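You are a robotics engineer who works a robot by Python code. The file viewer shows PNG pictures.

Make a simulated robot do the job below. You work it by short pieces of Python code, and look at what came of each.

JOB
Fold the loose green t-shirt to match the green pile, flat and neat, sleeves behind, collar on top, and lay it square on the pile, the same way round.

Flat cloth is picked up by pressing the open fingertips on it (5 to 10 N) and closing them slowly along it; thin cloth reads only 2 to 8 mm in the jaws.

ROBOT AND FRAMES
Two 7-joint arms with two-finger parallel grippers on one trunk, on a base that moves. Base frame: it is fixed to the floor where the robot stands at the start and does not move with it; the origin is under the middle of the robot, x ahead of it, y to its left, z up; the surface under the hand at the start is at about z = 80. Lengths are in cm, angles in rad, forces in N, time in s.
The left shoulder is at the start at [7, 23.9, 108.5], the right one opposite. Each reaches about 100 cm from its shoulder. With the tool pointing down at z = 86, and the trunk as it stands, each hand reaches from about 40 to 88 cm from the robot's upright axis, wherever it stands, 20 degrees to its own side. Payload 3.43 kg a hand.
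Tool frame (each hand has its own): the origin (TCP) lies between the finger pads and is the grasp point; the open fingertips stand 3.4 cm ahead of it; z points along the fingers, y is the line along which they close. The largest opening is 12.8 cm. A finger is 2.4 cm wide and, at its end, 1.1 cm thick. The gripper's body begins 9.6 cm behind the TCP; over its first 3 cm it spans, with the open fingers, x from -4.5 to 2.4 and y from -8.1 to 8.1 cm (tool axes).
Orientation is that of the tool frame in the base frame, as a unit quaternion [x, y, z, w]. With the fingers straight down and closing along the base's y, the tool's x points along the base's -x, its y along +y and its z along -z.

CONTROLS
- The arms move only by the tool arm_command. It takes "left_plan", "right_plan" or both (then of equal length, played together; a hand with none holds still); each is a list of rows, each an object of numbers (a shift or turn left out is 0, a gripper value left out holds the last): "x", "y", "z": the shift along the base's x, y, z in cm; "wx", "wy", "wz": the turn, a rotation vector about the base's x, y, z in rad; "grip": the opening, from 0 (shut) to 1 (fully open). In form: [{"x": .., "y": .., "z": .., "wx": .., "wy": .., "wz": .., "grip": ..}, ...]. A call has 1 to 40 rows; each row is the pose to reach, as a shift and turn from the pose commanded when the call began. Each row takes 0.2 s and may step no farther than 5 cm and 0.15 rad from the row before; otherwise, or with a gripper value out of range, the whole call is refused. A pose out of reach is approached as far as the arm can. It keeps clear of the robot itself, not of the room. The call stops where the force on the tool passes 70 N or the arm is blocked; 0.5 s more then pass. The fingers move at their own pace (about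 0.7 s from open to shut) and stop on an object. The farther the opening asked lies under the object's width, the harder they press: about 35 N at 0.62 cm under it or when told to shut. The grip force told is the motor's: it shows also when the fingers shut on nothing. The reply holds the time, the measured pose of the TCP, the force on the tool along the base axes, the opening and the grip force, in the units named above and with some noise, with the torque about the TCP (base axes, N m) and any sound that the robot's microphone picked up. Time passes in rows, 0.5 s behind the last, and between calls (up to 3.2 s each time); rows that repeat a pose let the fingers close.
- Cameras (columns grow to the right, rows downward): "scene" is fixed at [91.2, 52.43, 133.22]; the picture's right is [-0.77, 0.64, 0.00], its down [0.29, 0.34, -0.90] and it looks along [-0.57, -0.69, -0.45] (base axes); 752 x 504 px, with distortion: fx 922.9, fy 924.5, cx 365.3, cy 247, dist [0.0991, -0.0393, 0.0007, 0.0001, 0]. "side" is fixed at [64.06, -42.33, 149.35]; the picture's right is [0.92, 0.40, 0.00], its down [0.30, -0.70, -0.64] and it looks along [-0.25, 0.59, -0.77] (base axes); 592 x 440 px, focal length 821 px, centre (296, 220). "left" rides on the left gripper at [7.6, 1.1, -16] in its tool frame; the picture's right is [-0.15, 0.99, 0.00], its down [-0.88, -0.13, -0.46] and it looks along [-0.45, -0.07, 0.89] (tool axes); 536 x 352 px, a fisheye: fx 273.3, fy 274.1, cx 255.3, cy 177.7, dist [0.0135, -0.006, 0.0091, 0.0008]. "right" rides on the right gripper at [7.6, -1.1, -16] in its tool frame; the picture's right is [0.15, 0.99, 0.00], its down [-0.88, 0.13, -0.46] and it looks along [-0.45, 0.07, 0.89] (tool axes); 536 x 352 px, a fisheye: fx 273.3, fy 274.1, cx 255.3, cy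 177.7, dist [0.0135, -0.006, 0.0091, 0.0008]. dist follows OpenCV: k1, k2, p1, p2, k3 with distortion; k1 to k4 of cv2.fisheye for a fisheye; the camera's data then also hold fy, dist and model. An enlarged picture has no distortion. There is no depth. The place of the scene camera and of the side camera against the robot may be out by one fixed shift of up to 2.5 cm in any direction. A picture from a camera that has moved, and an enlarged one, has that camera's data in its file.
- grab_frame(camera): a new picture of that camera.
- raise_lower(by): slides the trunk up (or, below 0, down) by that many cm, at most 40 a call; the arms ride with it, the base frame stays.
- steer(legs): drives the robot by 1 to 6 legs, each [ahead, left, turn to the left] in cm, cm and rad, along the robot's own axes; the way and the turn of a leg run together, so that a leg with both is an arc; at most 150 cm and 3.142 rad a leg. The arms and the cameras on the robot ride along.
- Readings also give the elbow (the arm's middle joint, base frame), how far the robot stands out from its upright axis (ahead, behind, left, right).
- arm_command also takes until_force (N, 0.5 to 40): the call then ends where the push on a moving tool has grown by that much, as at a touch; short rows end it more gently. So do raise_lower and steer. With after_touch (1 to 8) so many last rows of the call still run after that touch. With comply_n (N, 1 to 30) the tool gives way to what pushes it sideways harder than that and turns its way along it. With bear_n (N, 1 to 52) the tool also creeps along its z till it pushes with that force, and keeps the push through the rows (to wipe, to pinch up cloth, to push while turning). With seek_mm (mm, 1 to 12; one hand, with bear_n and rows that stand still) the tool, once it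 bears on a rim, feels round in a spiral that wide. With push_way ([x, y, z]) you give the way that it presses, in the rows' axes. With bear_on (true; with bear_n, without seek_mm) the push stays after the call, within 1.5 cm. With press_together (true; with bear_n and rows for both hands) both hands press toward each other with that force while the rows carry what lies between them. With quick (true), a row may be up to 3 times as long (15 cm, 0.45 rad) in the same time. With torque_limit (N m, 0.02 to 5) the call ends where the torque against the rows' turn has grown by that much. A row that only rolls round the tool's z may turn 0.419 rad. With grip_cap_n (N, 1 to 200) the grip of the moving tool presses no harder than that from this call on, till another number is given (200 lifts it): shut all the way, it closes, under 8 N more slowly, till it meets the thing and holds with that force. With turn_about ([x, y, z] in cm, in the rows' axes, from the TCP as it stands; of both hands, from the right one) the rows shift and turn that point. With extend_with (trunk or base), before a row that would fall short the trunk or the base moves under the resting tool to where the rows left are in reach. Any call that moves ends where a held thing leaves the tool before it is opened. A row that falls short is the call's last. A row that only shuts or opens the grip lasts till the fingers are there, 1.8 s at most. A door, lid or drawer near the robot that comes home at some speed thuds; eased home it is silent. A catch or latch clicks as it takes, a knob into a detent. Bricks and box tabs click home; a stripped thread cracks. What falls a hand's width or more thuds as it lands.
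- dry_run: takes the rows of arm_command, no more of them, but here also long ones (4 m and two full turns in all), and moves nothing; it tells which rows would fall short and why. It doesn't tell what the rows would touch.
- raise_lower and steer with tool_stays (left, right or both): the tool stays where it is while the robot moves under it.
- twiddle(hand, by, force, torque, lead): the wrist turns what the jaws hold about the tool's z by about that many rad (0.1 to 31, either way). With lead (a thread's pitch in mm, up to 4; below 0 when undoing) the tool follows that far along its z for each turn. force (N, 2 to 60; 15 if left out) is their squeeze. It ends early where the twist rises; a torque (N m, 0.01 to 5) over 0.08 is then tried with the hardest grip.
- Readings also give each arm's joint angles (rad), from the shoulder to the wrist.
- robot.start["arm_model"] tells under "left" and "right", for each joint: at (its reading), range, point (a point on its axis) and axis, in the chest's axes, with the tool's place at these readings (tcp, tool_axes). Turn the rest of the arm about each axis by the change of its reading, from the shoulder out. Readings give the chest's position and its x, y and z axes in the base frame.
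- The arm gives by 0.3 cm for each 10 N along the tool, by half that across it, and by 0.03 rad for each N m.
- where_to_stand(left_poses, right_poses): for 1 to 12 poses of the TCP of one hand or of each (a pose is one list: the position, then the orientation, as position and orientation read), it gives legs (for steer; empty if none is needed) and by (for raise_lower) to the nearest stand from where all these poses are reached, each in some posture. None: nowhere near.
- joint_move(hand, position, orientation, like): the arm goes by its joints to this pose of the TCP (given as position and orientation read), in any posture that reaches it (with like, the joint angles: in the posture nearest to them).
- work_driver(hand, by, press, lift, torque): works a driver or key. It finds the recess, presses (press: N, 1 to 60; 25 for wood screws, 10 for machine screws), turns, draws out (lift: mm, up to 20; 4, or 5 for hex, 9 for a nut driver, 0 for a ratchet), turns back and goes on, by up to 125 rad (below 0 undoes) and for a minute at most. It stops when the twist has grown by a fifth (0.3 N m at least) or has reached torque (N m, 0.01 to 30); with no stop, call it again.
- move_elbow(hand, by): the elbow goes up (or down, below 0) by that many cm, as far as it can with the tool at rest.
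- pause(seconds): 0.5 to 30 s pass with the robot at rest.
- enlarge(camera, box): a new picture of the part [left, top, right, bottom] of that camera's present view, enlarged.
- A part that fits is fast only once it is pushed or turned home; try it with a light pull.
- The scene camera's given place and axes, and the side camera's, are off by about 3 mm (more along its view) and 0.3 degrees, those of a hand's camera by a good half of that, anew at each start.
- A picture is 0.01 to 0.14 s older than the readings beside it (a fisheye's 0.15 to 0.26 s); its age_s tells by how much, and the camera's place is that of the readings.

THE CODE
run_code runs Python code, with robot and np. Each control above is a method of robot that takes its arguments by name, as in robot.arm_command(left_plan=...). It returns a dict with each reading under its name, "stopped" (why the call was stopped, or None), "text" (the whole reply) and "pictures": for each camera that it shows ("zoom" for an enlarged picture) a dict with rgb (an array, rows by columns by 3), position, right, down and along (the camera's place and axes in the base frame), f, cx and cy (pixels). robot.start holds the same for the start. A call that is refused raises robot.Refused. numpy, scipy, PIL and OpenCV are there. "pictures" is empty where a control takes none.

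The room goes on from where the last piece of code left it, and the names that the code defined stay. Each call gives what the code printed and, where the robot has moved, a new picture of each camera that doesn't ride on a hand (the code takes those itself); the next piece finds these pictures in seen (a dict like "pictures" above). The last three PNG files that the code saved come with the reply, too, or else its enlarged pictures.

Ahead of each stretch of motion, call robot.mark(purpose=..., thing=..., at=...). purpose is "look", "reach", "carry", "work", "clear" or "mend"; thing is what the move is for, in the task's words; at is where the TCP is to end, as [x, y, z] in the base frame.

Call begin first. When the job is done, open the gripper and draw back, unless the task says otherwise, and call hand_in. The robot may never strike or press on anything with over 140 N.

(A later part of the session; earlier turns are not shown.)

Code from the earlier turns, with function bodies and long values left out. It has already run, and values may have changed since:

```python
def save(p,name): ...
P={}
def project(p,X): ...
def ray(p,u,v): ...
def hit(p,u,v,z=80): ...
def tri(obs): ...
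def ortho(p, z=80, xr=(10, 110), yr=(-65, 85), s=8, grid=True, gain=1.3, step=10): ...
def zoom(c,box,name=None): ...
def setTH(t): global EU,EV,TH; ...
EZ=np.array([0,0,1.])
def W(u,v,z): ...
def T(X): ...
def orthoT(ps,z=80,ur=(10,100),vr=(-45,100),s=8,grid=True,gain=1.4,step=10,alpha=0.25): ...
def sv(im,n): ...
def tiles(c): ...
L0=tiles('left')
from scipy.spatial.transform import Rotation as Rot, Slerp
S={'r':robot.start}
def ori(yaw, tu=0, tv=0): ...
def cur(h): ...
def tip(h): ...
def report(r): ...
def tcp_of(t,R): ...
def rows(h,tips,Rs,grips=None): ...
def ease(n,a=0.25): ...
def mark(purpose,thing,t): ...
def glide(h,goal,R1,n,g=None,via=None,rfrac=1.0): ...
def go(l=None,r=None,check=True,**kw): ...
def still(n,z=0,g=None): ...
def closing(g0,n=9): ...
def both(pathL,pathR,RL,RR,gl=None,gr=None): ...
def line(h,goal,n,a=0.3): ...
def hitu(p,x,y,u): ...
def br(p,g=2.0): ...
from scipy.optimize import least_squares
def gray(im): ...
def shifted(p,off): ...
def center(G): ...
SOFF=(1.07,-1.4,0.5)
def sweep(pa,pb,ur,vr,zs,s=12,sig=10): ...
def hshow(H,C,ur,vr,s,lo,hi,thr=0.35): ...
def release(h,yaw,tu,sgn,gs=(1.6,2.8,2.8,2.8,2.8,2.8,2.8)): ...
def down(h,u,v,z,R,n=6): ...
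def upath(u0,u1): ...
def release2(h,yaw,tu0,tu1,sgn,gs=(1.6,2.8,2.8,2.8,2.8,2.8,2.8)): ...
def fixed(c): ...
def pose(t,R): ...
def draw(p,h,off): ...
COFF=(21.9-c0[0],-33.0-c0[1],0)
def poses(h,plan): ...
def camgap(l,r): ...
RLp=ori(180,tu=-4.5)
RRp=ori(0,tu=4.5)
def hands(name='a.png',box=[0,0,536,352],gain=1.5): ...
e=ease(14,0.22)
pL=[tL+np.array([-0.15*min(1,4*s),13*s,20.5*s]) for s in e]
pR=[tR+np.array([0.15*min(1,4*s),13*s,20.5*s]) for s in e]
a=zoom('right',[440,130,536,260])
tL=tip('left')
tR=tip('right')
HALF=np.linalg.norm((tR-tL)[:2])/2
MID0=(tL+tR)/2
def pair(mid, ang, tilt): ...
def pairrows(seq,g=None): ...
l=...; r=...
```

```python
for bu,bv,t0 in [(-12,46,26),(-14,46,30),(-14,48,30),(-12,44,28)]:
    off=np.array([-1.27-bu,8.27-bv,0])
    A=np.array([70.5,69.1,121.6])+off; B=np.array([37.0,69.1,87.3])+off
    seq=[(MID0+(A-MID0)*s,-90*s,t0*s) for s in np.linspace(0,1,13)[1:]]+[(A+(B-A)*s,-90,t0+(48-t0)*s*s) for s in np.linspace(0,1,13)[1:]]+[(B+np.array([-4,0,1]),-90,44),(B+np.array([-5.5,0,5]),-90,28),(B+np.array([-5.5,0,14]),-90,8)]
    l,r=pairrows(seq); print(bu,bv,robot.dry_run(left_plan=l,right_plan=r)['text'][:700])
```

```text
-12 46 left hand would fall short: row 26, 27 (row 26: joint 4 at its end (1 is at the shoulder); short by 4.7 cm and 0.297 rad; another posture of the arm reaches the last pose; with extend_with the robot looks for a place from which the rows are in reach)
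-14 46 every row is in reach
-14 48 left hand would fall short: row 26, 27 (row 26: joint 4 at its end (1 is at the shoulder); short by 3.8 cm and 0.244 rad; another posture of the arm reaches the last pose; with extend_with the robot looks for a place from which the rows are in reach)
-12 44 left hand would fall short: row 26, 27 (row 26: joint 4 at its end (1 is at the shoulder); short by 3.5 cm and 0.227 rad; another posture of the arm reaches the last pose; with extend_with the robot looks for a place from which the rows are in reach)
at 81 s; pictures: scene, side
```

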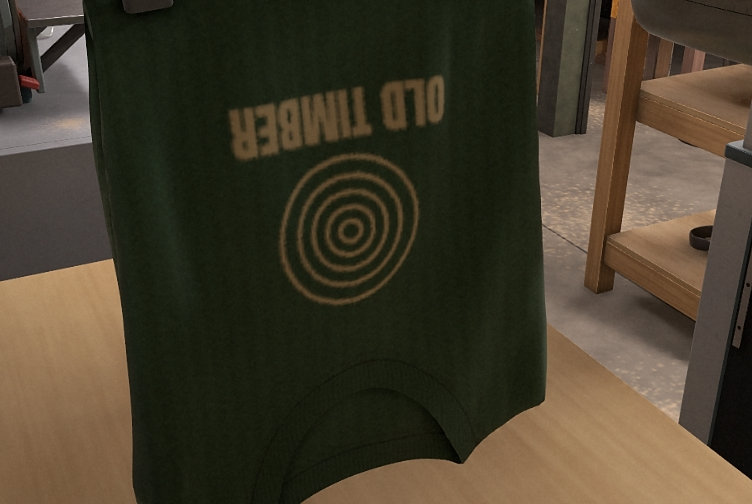

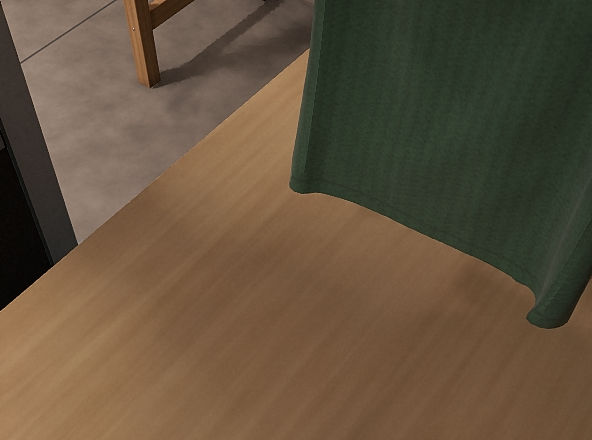

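```python
def hitv(p,x,y,v):
    w=ray(p,x,y); o=p['position']; return T(o+w*(v-o@EV)/(w@EV))
sc=shifted(fixed('scene'),COFF); sd=shifted(fixed('side'),SOFF)
pk=[hitv(sc,462,462,v) for v in (22,23,24)]; print('peak',pk)
print('shoulder',[hitv(sc,545,402,v) for v in (22,23,24)])
print('hem',[hitv(sd,430,240,v) for v in (19,20,21)], [hitv(sd,298,192,v) for v in (17,19,21)],[hitv(sd,548,328,v) for v in (17,19,21)])
if pk[1][2]>86.3:
    r=robot.steer(legs=[[-12.7,37.7,0.0]]); report(r)
    a,b=hands('a.png',[0,0,536,300],gain=1.6)
```

```text
peak [array([44.21, 22.  , 82.04]), array([44.88, 23.  , 83.02]), array([45.55, 24.  , 84.01])]
shoulder [array([36.02, 22.  , 85.56]), array([36.85, 23.  , 86.48]), array([37.68, 24.  , 87.4 ])]
hem [array([54.23, 19.  , 89.  ]), array([53.82, 20.  , 87.69]), array([53.41, 21.  , 86.39])] [array([40.09, 17.  , 88.17]), array([38.61, 19.  , 85.41]), array([37.12, 21.  , 82.64])] [array([67.48, 17.  , 88.57]), array([67.23, 19.  , 85.82]), array([66.97, 21.  , 83.07])]
at 81 s; pictures: none, as the robot has not moved
```

```python
ob=[(W(21.9,-33.0,80),(391,202),1),(W(28.3,-24.8,80.3),(377,233),1),(W(28.3,16.7,80.3),(584,406),1),
    (np.array([62.73,29.47-6.9,107.24]),(447,331),1),(np.array([62.73,29.47+6.9,107.24]),(688,472),1)]
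def res(o):
    q=shifted(P['scene'],o); return np.concatenate([(np.array(project(q,X))-np.array(px))*w for X,px,w in ob])
f=least_squares(res,[0,0,0]); COFF=tuple(f.x); print(f.x,f.fun)
sc=shifted(fixed('scene'),COFF)
print('peak',[hitv(sc,462,462,v) for v in (22,23,24,25)])
print('shoulder',[hitv(sc,545,402,v) for v in (22,23,24,25)])
print('logo',[hitv(sc,350,230,v) for v in (22,23,24,25)])
a=zoom('left',[170,0,330,190]); b=zoom('right',[170,0,330,190]); sv(np.hstack([br(a,2.2),br(b,2.2)]),'a.png')
```

```text
[ 0.93 -1.45 -1.2 ] [-0.45  2.58 -0.64  1.43 -3.5   3.13  0.01 -1.09  1.84 -1.69]
peak [array([44.58, 22.  , 83.98]), array([45.25, 23.  , 84.97]), array([45.92, 24.  , 85.95]), array([46.59, 25.  , 86.93])]
shoulder [array([36.89, 22.  , 87.29]), array([37.72, 23.  , 88.2 ]), array([38.55, 24.  , 89.12]), array([39.38, 25.  , 90.04])]
logo [array([ 54.24,  22.  , 106.34]), array([ 54.71,  23.  , 106.87]), array([ 55.18,  24.  , 107.4 ]), array([ 55.66,  25.  , 107.92])]
at 81 s; pictures: a.png
```

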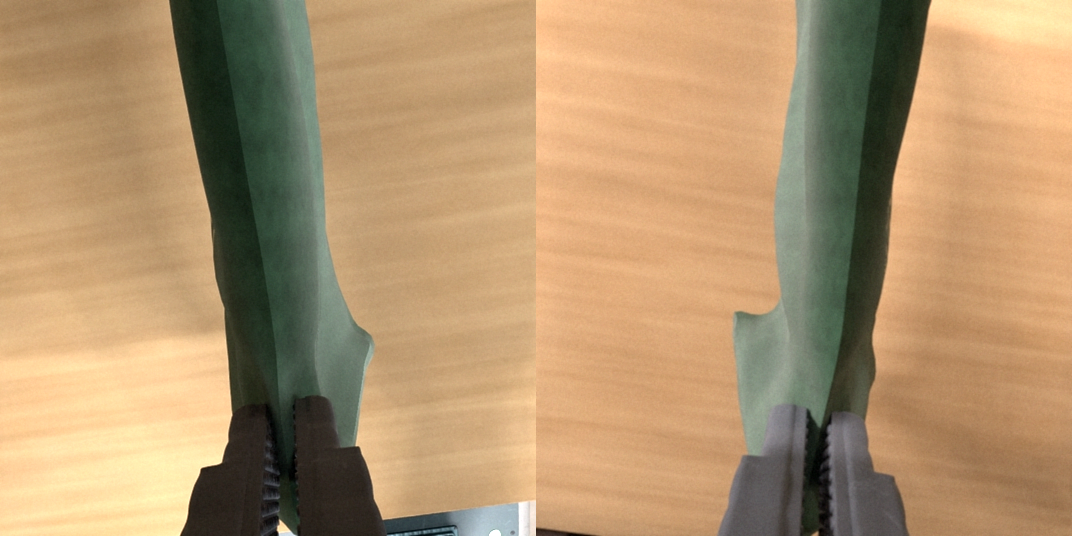

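```python
def equiv(seq,bu,bv,bh):
    c,s=np.cos(np.radians(-bh)),np.sin(np.radians(-bh)); out=[]
    for m,a,t in seq:
        d=np.array(m[:2])-[bu,bv]; out.append((np.array([-1.27+c*d[0]-s*d[1],8.27+s*d[0]+c*d[1],m[2]]),a-bh,t))
    return out
A=np.array([74.5,69.1,121.6]);A2=np.array([74,69.1,114.5]);B=np.array([37.0,69.1,87.3]); A3=np.array([68,69.1,113.5])
for bu,bv,bh in [(-13,46,8),(-14,46,8),(-14,47,5),(-13,45,11)]:
    t0=32
    tail=[(A,-90,t0),(A2,-90,t0),(A3,-90,t0)]+[(A3+(B-A3)*s,-90,t0+(48-t0)*s*s) for s in np.linspace(0,1,11)[1:]]+[(B+np.array([-4,0,1]),-90,44),(B+np.array([-5.5,0,5]),-90,28),(B+np.array([-5.5,0,14]),-90,8)]
    tail=equiv(tail,bu,bv,bh); Ae=tail[0]
    seq=[(MID0+(Ae[0]-MID0)*s,Ae[1]*s,t0*s) for s in np.linspace(0,1,13)[1:-1]]+tail
    l,r=pairrows(seq); print(bu,bv,bh,robot.dry_run(left_plan=l,right_plan=r)['text'][:700])
```

```text
-13 46 8 every row is in reach
-14 46 8 every row is in reach
-14 47 5 every row is in reach
-13 45 11 every row is in reach
at 81 s; pictures: scene, side
```

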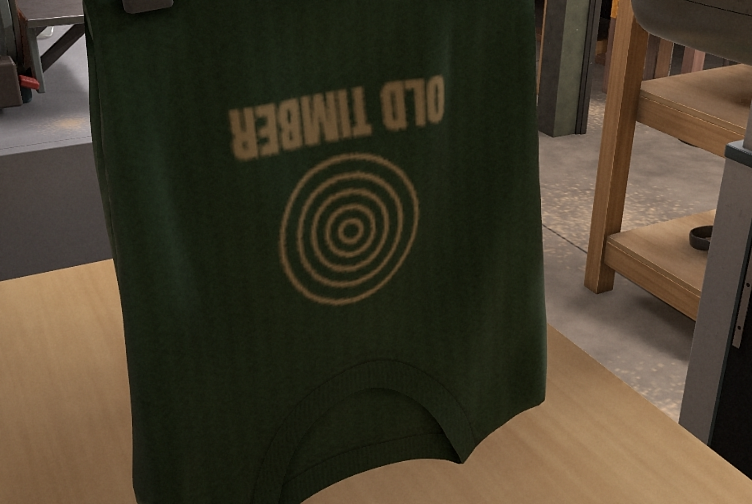

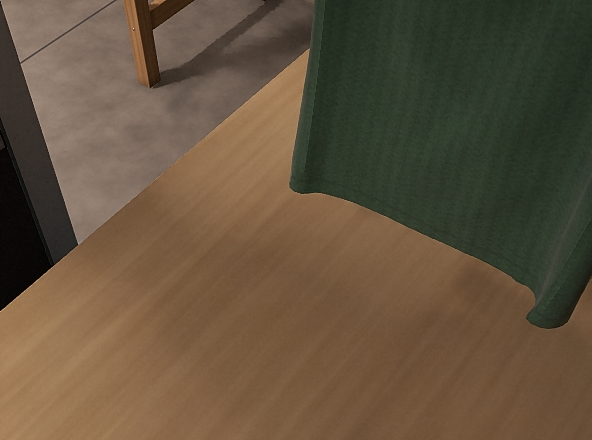

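```python
turn=np.radians(7); d=np.array([-13.5+1.27,46-8.27]); c,s=np.cos(-turn/2),np.sin(-turn/2)
r=robot.steer(legs=[[float(c*d[0]-s*d[1]),float(s*d[0]+c*d[1]),float(turn)]]); report(r)
a,b=hands('a.png',[0,0,536,300],gain=1.6)
L=tiles('left');R=tiles('right')
sv(np.hstack([orthoT(q,z=85.4,ur=(30,80),vr=(48,90),s=12,step=5,alpha=0.15,gain=1.7) for q in (L,R)]),'b.png')
```

```text
t 84.9 stopped None
left tip [ 30.2   64.3  121.72] z [ 0.08  0.01 -1.  ] x [0.99 0.13 0.08] F [ 0.22  0.36 -0.5 ] gap 0.72 gf 19.8 
    q [ 2.35  0.58 -1.93  2.17 -1.05  1.32  1.41] elb [ 14.81  94.67 155.  ]
right tip [ 51.52  67.08 121.72] z [-0.08 -0.01 -1.  ] x [-0.99 -0.12  0.08] F [-0.96  1.   -0.2 ] gap 0.6 gf 15.8 
    q [ 1.91 -0.23 -1.67  0.66 -1.17  1.77 -2.23] elb [ 33.24  40.58 142.8 ]
base [-13.63  45.62] 7.1 chest z 129.41
at 87 s; pictures: scene, side, a.png, b.png
```

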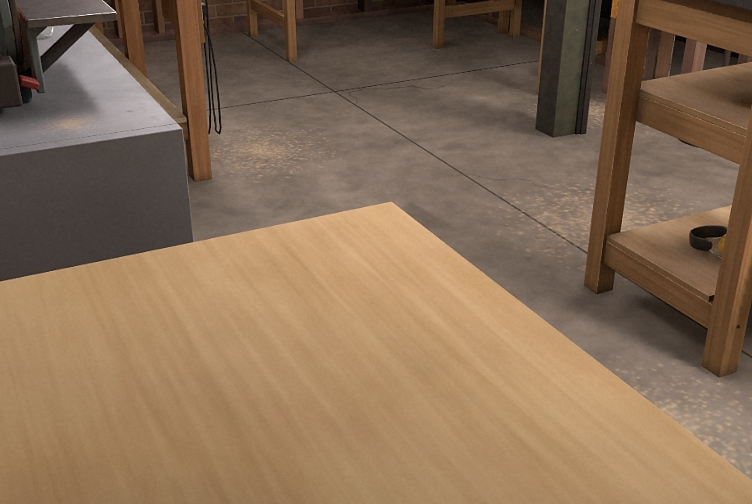

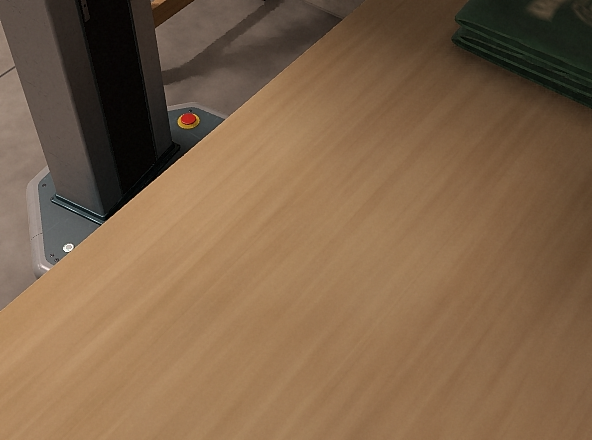

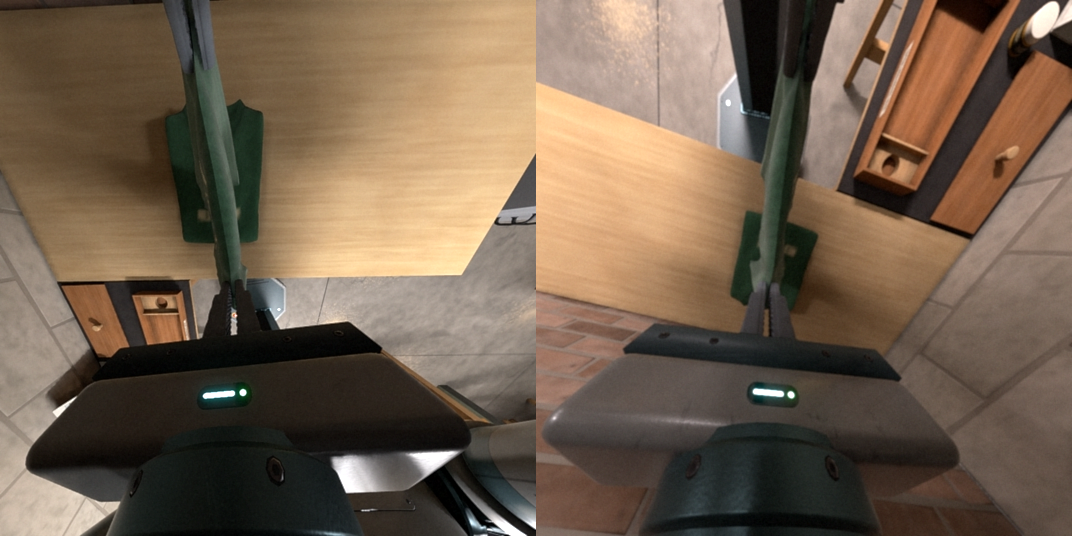

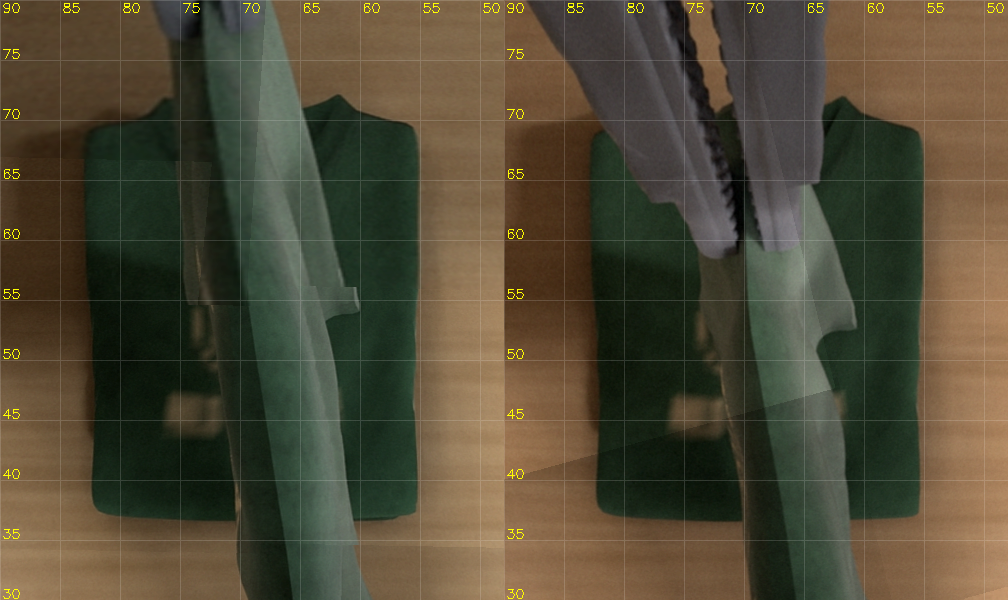

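```python
def state():
    tL=tip('left');tR=tip('right'); d=tR-tL
    return (tL+tR)/2,np.degrees(np.arctan2(d[1],d[0]))
m0,a0=state(); print(m0,a0)
A=np.array([74.8,69.1,121.7])
seq=[(m0+(A-m0)*s,a0+(-90-a0)*s,32*s*s) for s in ease(26,0.3)]
l,r=pairrows(seq); go(l,r)
a,b=hands('a.png',[0,0,536,300],gain=1.6)
```

```text
[ 40.86  65.69 121.72] 7.41203404132094
DRY: right hand would fall short: row 7, 8, 9, 10, 11, 12, 13, 14, 15 (row 7: the arm would meet the robot's body; short by 1.0 cm and 0.052 rad; another posture of the arm reaches the last pose; with extend_with the robot looks for a place from which the rows are in reach)
at 87 s; pictures: scene, side, a.png
```

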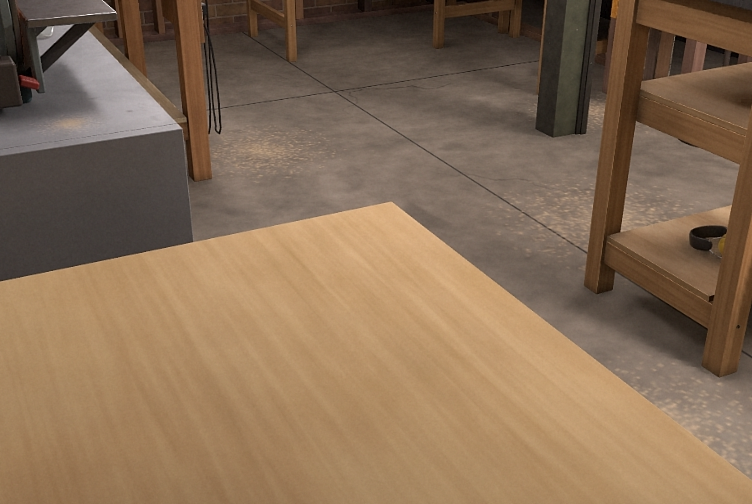

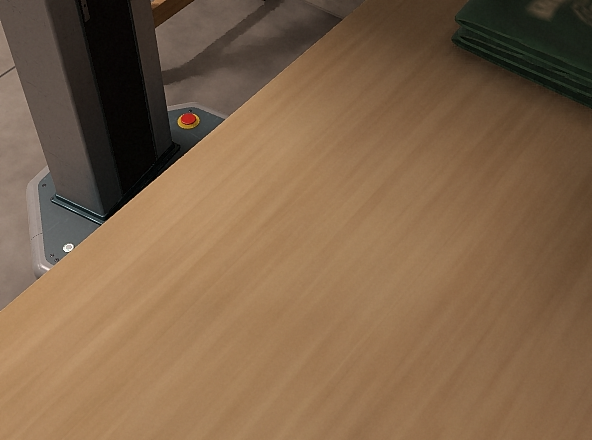

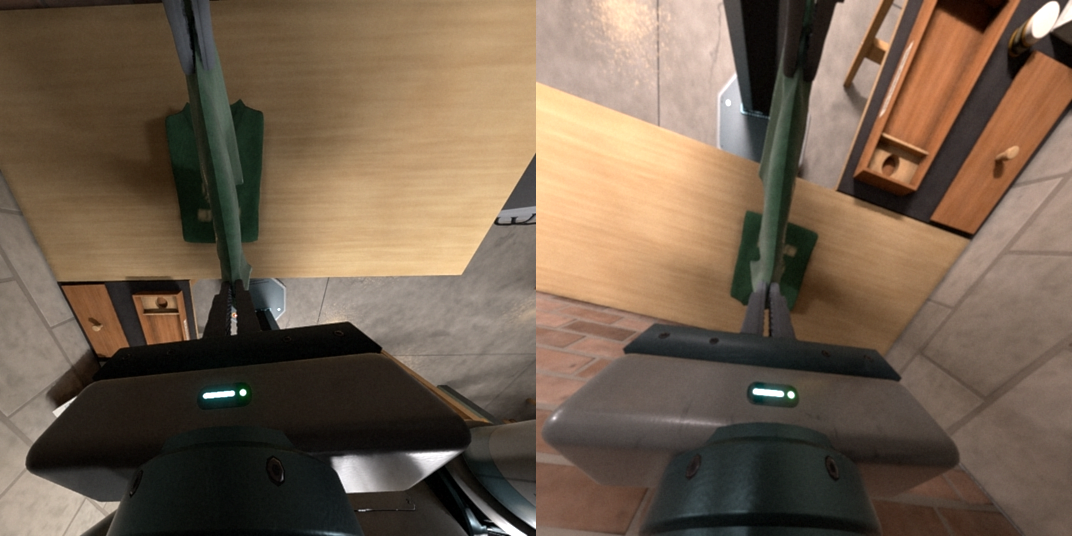

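```python
seq=[(m0+(A-m0)*s**1.6,a0+(-90-a0)*s,32*s) for s in ease(28,0.35)]
l,r=pairrows(seq); go(l,r)
a,b=hands('a.png',[0,0,536,300],gain=1.6)
```

```text
t 94.0 stopped None
left tip [ 74.73  79.83 121.66] z [ 0.53 -0.08 -0.85] x [-0.05 -1.    0.07] F [1.65 0.4  0.4 ] gap 0.64 gf 17.3 
    q [ 1.86  0.42 -1.76  0.89 -1.43  1.13 -1.25] elb [ 27.15  89.51 140.4 ]
right tip [ 74.74  58.39 121.62] z [ 0.53  0.08 -0.84] x [-0.04  1.    0.06] F [ 0.95 -1.83 -0.9 ] gap 0.48 gf 34.6 
    q [ 1.92 -0.02 -1.91  0.8  -1.49  1.17 -0.62] elb [ 36.19  31.73 143.1 ]
base [-13.63  45.62] 7.1 chest z 129.4
at 94 s; pictures: scene, side, a.png
```

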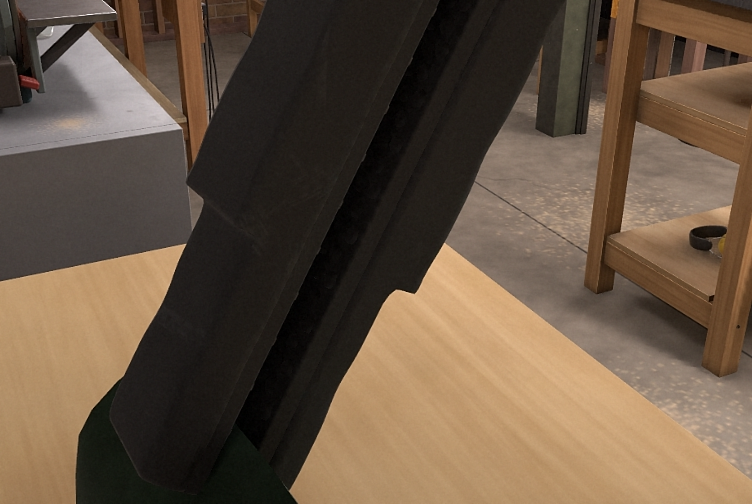

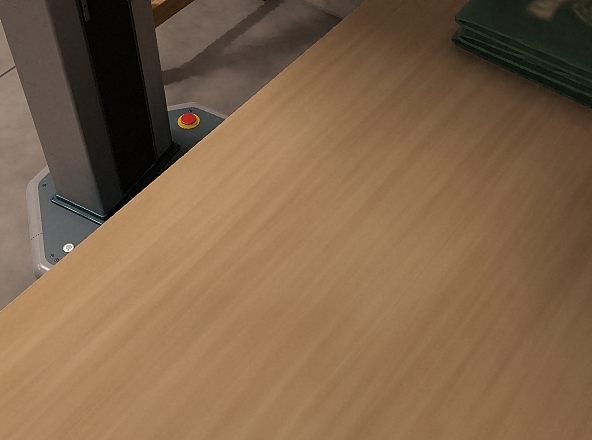

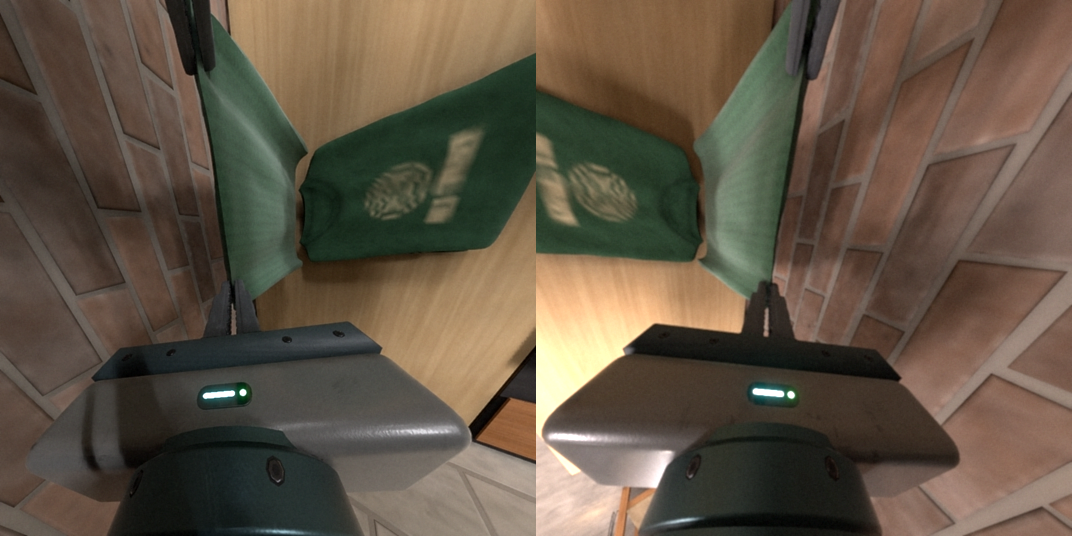

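```python
print(T(tri([(a,306,153),(b,163,262)])[0]),T(tri([(a,302,263),(b,161,143)])[0]))
L=tiles('left');R=tiles('right')
sv(np.hstack([orthoT(q,z=88,ur=(55,85),vr=(48,90),s=14,step=5,alpha=0.15,gain=1.7) for q in (L,R)]),'b.png')
```

```text
[70.27 56.35 89.24] [69.5  80.9  96.28]
at 94 s; pictures: b.png
```

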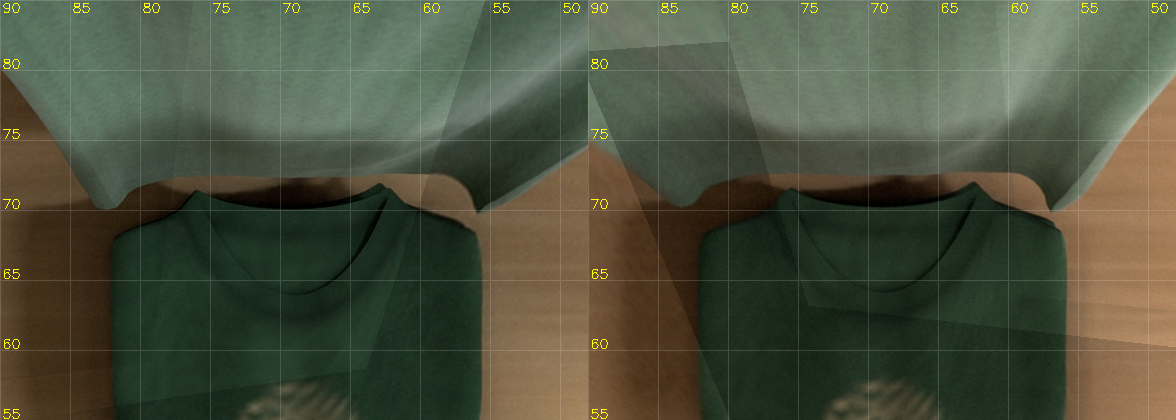

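```python
from scipy.interpolate import PchipInterpolator
def spline(pts,n,a=0.2):
    pts=np.array(pts,float); d=np.r_[0,np.cumsum(np.linalg.norm(np.diff(pts[:,:3],axis=0),axis=1))]
    return PchipInterpolator(d/d[-1],pts)(ease(n,a))
m0,a0=state()
pts=[(*m0,32),(75.1,69.1,118.5,32),(74.2,69.1,115.8,32),(71,69.1,114.8,32),(66,69.1,113.6,32),(60,69.1,108.2,32),(54,69.1,101.7,33)]
seq=[(p[:3],-90,p[3]) for p in spline(pts,22)]
l,r=pairrows(seq); go(l,r)
a,b=hands('a.png',[0,0,536,300],gain=1.6)
L=tiles('left');R=tiles('right')
sv(np.hstack([orthoT(q,z=87,ur=(35,85),vr=(48,90),s=14,step=5,alpha=0.15,gain=1.7) for q in (L,R)]),'b.png')
```

```text
t 99.5 stopped None
left tip [ 53.95  79.84 101.74] z [ 0.54 -0.07 -0.84] x [-0.04 -1.    0.06] F [2.41 0.68 1.6 ] gap 0.64 gf 16.8 
    q [ 1.76  0.87 -1.97  1.91 -2.03  0.91 -0.47] elb [ 15.8  104.68 133.9 ]
right tip [ 53.98  58.26 101.74] z [ 0.54  0.08 -0.84] x [-0.05  1.    0.07] F [ 1.03 -1.71 -0.8 ] gap 0.48 gf 34.8 
    q [ 1.9   0.1  -2.12  1.77 -1.98  1.07  0.37] elb [ 37.55  26.5  141.5 ]
base [-13.63  45.62] 7.1 chest z 129.42
at 102 s; pictures: scene, side, a.png, b.png
```

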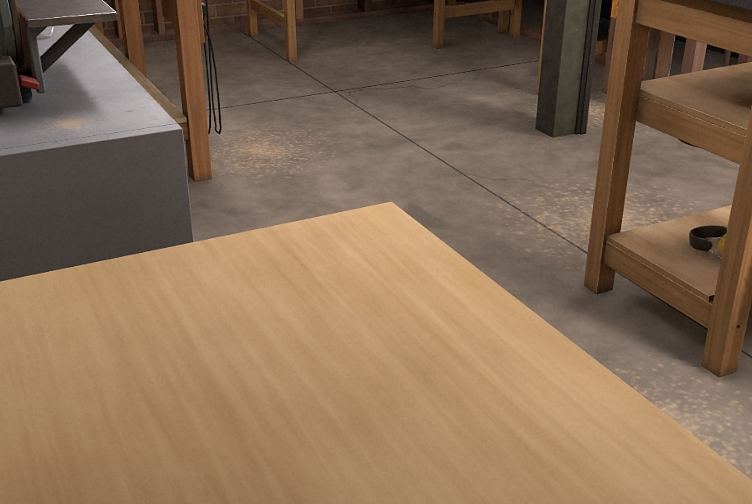

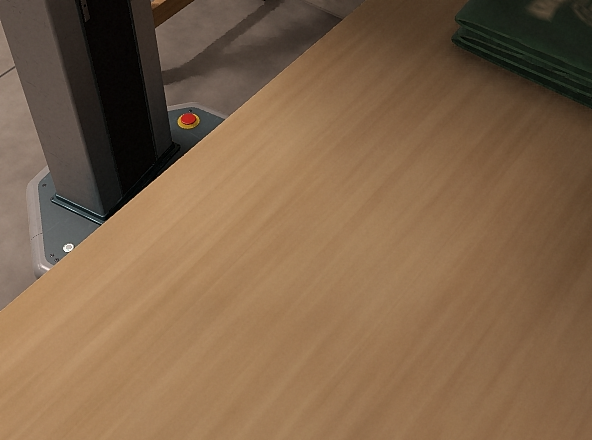

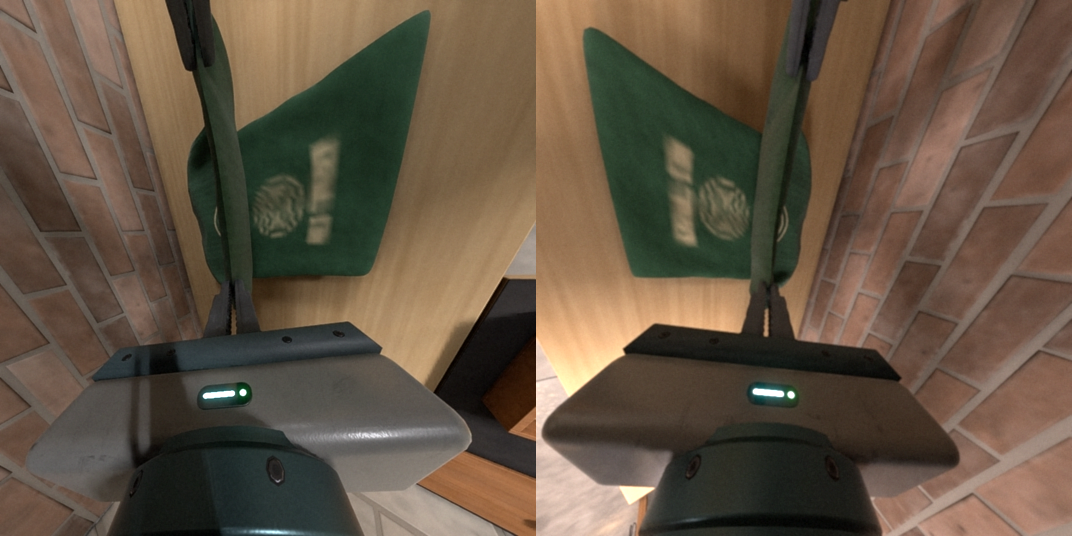

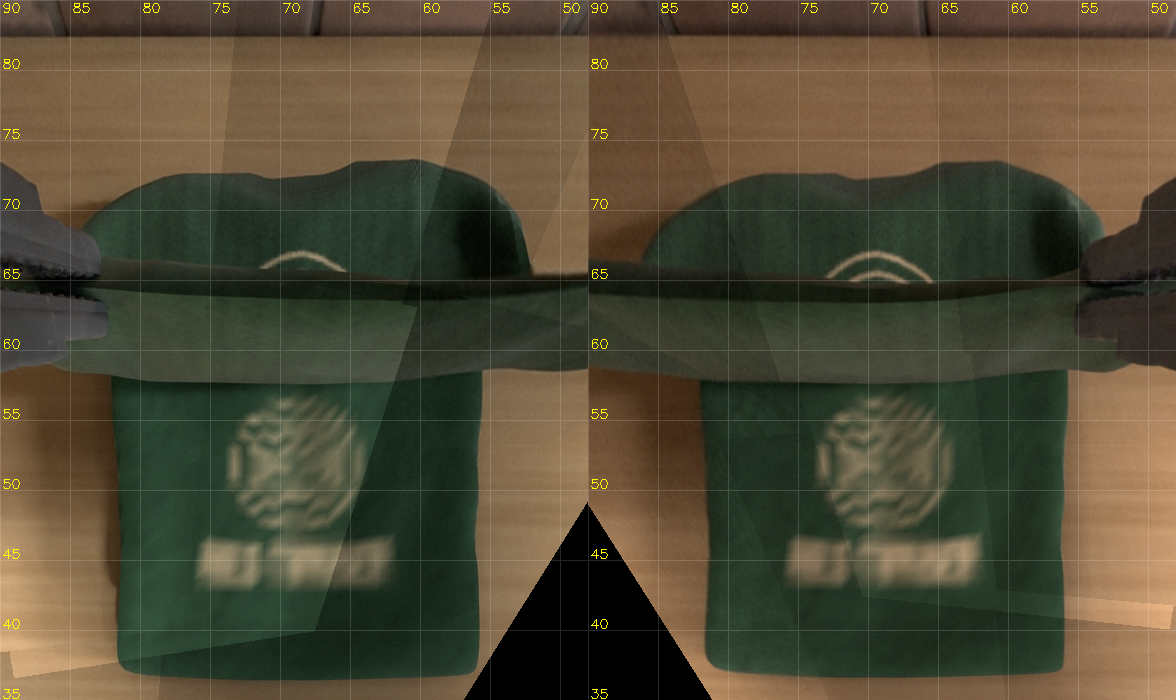

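```python
m0,a0=state()
pts=[(*m0,33),(48,69.1,95.4,37),(43,69.1,90.4,43),(39.5,69.1,88.0,47)]
seq=[(p[:3],-90,p[3]) for p in spline(pts,14,0.25)]
l,r=pairrows(seq); go(l,r)
a,b=hands('a.png',[0,0,536,300],gain=1.6)
L=tiles('left');R=tiles('right')
sv(np.hstack([orthoT(q,z=87.3,ur=(30,80),vr=(48,90),s=14,step=5,alpha=0.15,gain=1.7) for q in (L,R)]),'b.png')
c=zoom('side',[420,0,592,130]); sv(br(c,2.2),'c.png')
```

```text
t 106.6 stopped None
left tip [39.52 79.85 88.01] z [ 0.73 -0.08 -0.67] x [-0.06 -1.    0.06] F [4.4  0.54 1.9 ] gap 0.64 gf 17.3 
    q [ 0.3   0.99 -0.78  2.28 -2.87  1.06 -0.6 ] elb [ -4.42 105.79 106.  ]
right tip [39.44 58.38 88.  ] z [ 0.73  0.07 -0.68] x [-0.05  1.    0.05] F [ 2.36 -2.11 -0.1 ] gap 0.48 gf 34.9 
    q [ 1.59 -0.16 -2.32  2.03 -2.5   1.55  1.04] elb [ 36.92  37.25 128.3 ]
base [-13.64  45.62] 7.1 chest z 129.51
at 108 s; pictures: scene, side, a.png, b.png, c.png
```

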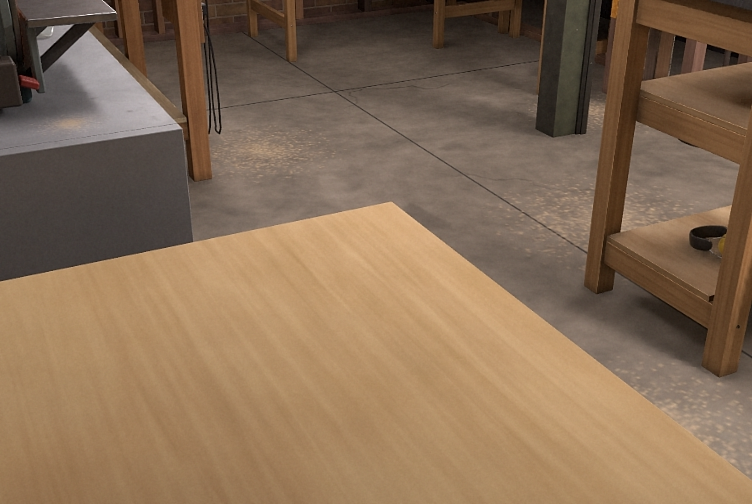

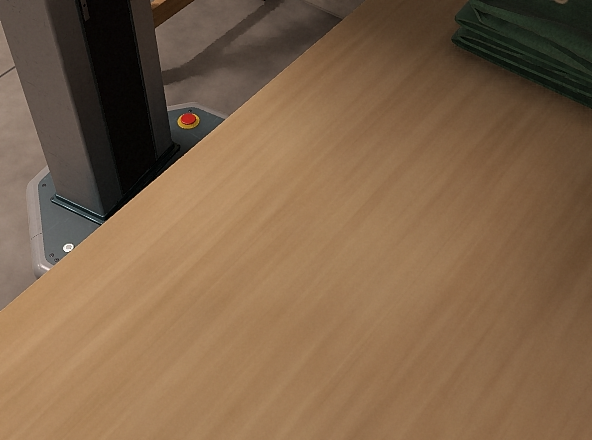

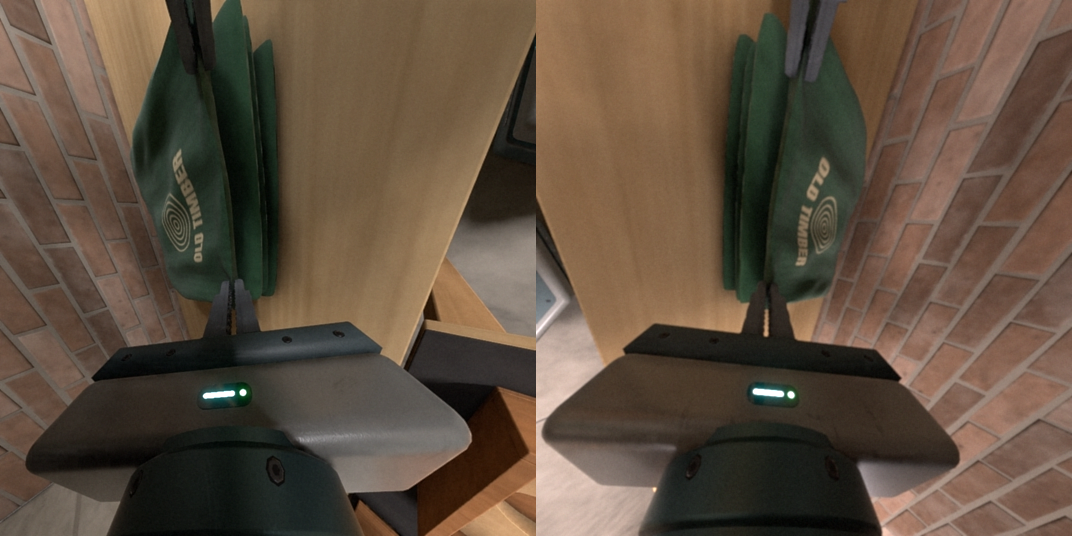

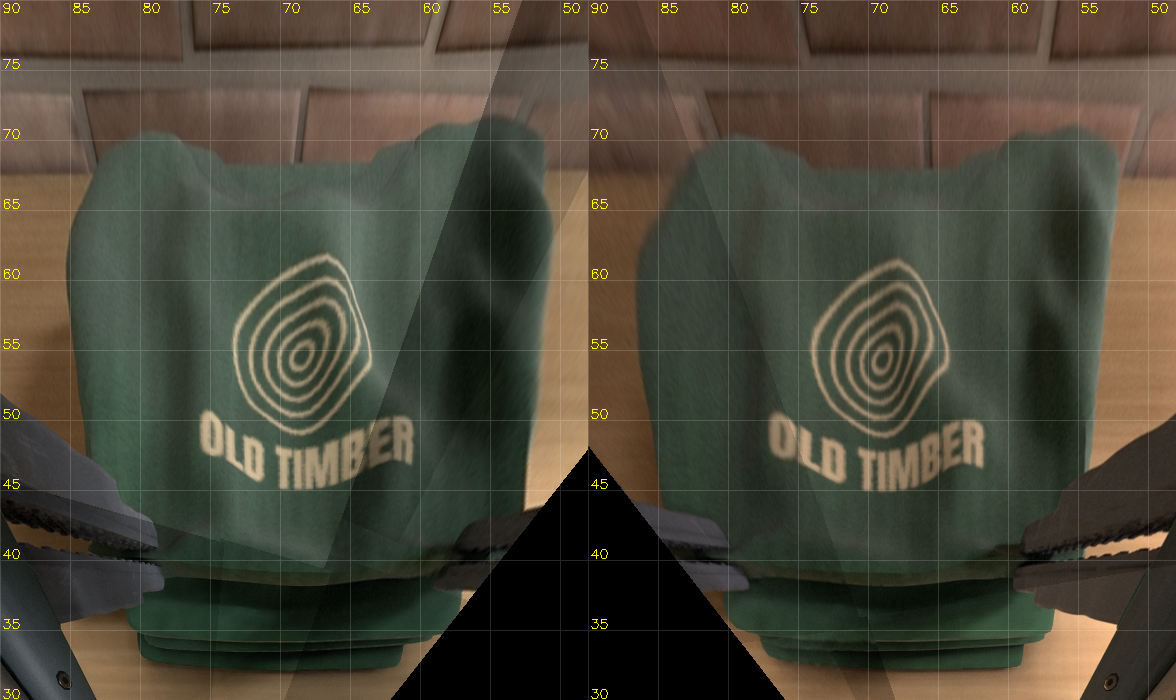

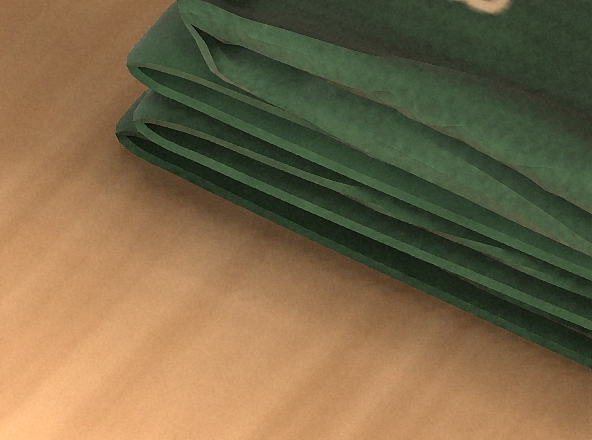

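```python
ur=(34,76);vr=(50,88)
Lz=L+[zoom('left',[130,0,290,200])]; Rz=R+[zoom('right',[220,0,380,200])]
H,C=sweep(Lz,Rz,ur,vr,np.arange(84,92,0.1),sig=9)
sv(np.hstack([hshow(H,C,ur,vr,12,85,91),orthoT(Lz,z=88,ur=ur,vr=vr,s=12,step=5,gain=1.8),orthoT(Rz,z=88,ur=ur,vr=vr,s=12,step=5,gain=1.8)]),'a.png')
sv(np.hstack([br(Lz[-1],2.2),br(Rz[-1],2.2)]),'b.png')
c=zoom('left',[380,130,536,352]); sv(np.hstack([br(c,1.8),br(L0[2],1.8)]),'c.png')
```

```text
at 108 s; pictures: a.png, b.png, c.png
```

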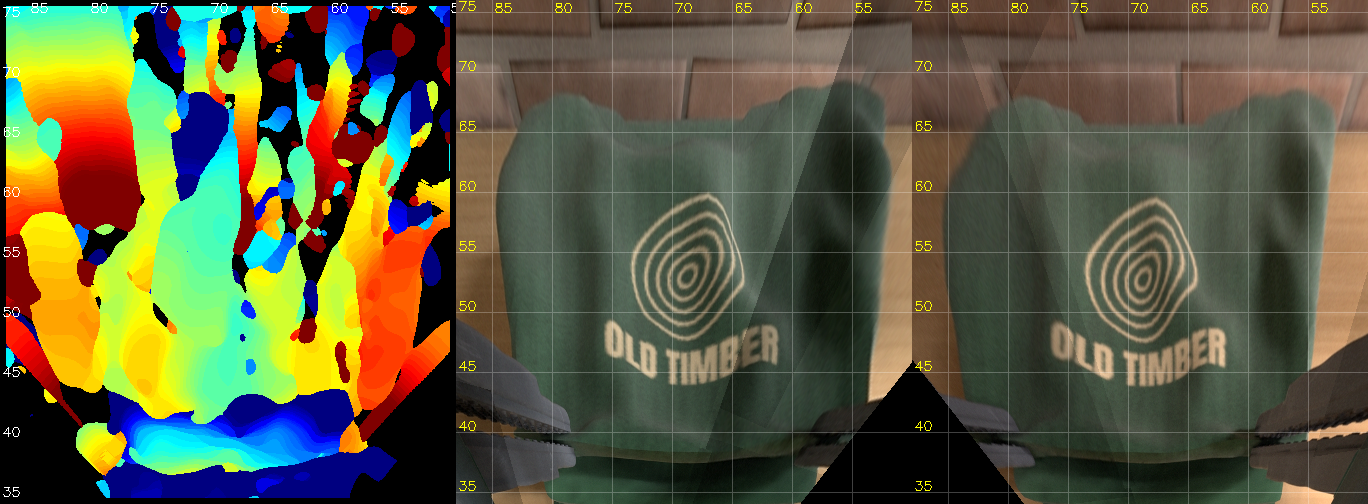

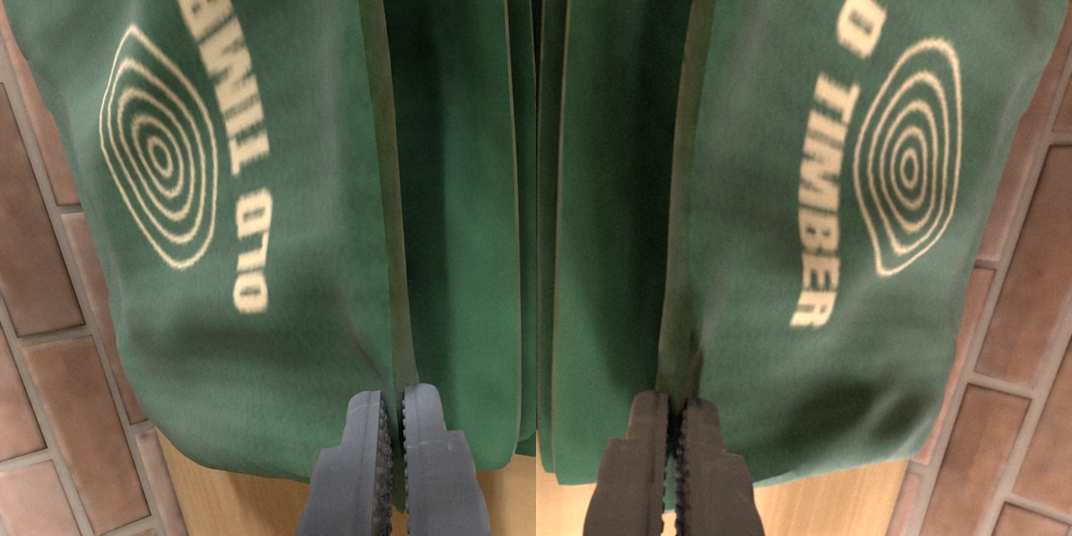

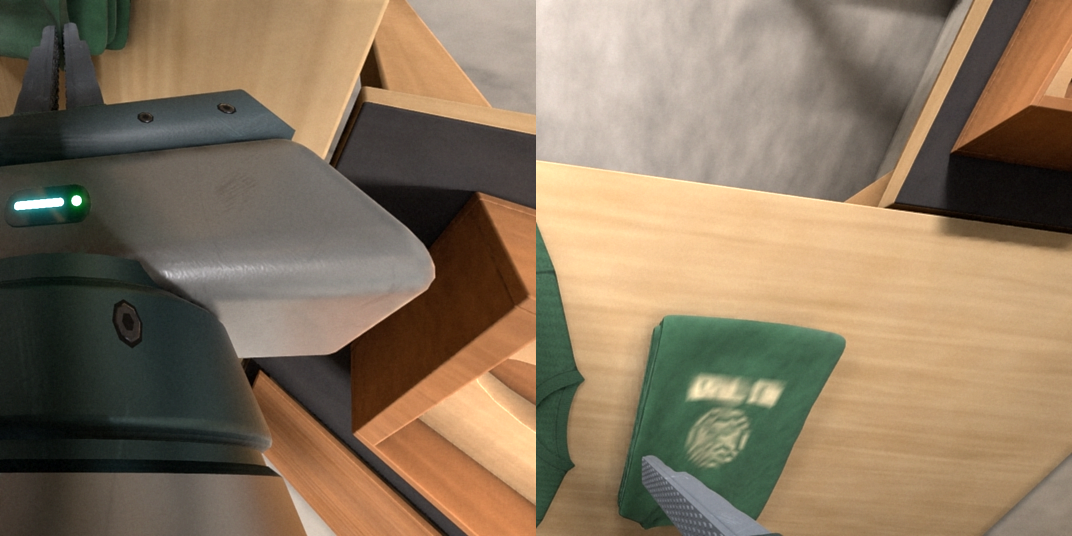

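```python
X,e=tri([(c,478,192),(L0[2],415,154)]);print(T(X),e)
X,e=tri([(c,527,297),(L0[2],499,100)]);print(T(X),e)
print(S['r']['text'][:1400])
# arm link points from the model
def fk(h,q,r):
    m=robot.start['arm_model'][h]; pts=np.array(m['point']+[m['tcp']],float); ax=np.array(m['axis'],float)
    for i in range(7):
        Rj=Rot.from_rotvec(ax[i]/np.linalg.norm(ax[i])*(q[i]-m['at'][i]))
        pts[i+1:]=pts[i]+Rj.apply(pts[i+1:]-pts[i]); ax[i+1:]=Rj.apply(ax[i+1:]) if i<6 else ax[i+1:]
    return T(np.array(r['chest position'])+pts@np.array(r['chest axes']))
print(fk('left',S['r']['left_joint angles'],S['r']))
```

```text
[17.25 86.77 81.79] [np.float64(0.11867728814431654), np.float64(0.11867728814430414)]
[18.17 85.04 88.93] [np.float64(0.04859369395493014), np.float64(0.04859369395495049)]
clock: 106.6
left_position: [54.71, 69.27, 90.3]
left_orientation: [-0.553, 0.729, -0.339, 0.219]
left_wrist_force: [4.4, -0.5, 1.9]
left_torque: [0.05, 0.69, -0.12]
left_finger_gap: 0.64
left_gripper_force: 17.3
left_joint angles: [0.298, 0.991, -0.775, 2.278, -2.866, 1.061, -0.6]
left_elbow: [20.4, 103.9, 106.0]
right_position: [49.5, 47.9, 90.3]
right_orientation: [0.711, 0.577, 0.275, 0.293]
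right_wrist_force: [1.8, -2.6, -0.1]
right_torque: [0.3, 0.2, 0.36]
right_finger_gap: 0.48
right_gripper_force: 34.9
right_joint angles: [1.593, -0.159, -2.318, 2.03, -2.501, 1.552, 1.044]
right_elbow: [44.6, 27.6, 128.3]
left joints allow a turn about the tool's z of: [2.443, -3.84]
right joints allow a turn about the tool's z of: [2.443, -1.047]
trunk travel left (down, up): [-77.5, 16.5]
robot x, y, heading: [-2.61, 47.54, -0.111]
stands out: [58.0, 30.0, 67.0, 31.0]
chest position: [-2.05, 47.73, 129.51]
chest axes: [[0.9942, -0.1078, -0.0034], [0.1078, 0.9942, -0.0018], [0.0036, 0.0015, 1.0]]
[[ -8.69  62.96 129.52]
 [ -9.66  70.51 129.51]
 [ -8.96  81.42 122.76]
 [ -4.43 106.   105.87]
 [  4.58  99.37 104.65]
 [ 19.39  82.   106.38]
 [ 23.43  81.54 102.68]
 [ 36.73  80.03  90.49]]
at 108 s; pictures: none, as the robot has not moved
```

```python
m0,a0=state(); B=np.array([38.2,69.1,87.6])
seq=[(m0+(B-m0)*s,-90,47-4*s) for s in (0.2,0.5,0.8,1.0)]
l,r=pairrows(seq); go(l,r)
print(fk('left',S['r']['left_joint angles'],S['r'])[3:6])
c=zoom('side',[420,0,592,130]); sv(br(c,2.2),'c.png')
L=tiles('left');R=tiles('right')
sv(np.hstack([orthoT(q,z=88,ur=(30,80),vr=(48,90),s=14,step=5,alpha=0.15,gain=1.7) for q in (L,R)]),'b.png')
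```

```text
t 109.2 stopped None
left tip [38.26 79.86 87.59] z [ 0.68 -0.07 -0.73] x [-0.05 -1.    0.05] F [4.52 0.88 1.7 ] gap 0.64 gf 17.5 
    q [ 0.33  1.   -0.79  2.29 -2.78  1.14 -0.61] elb [ -3.76 106.05 106.5 ]
right tip [38.26 58.38 87.61] z [ 0.68  0.08 -0.73] x [-0.06  1.    0.06] F [ 2.   -1.47  0.2 ] gap 0.48 gf 35.4 
    q [ 1.6  -0.13 -2.29  2.05 -2.47  1.5   1.02] elb [ 37.28  36.2  128.6 ]
base [-13.63  45.62] 7.1 chest z 129.51
[[ -3.71 106.23 106.39]
 [  5.2   99.43 105.4 ]
 [ 19.62  81.78 107.51]]
at 112 s; pictures: scene, side, c.png, b.png
```

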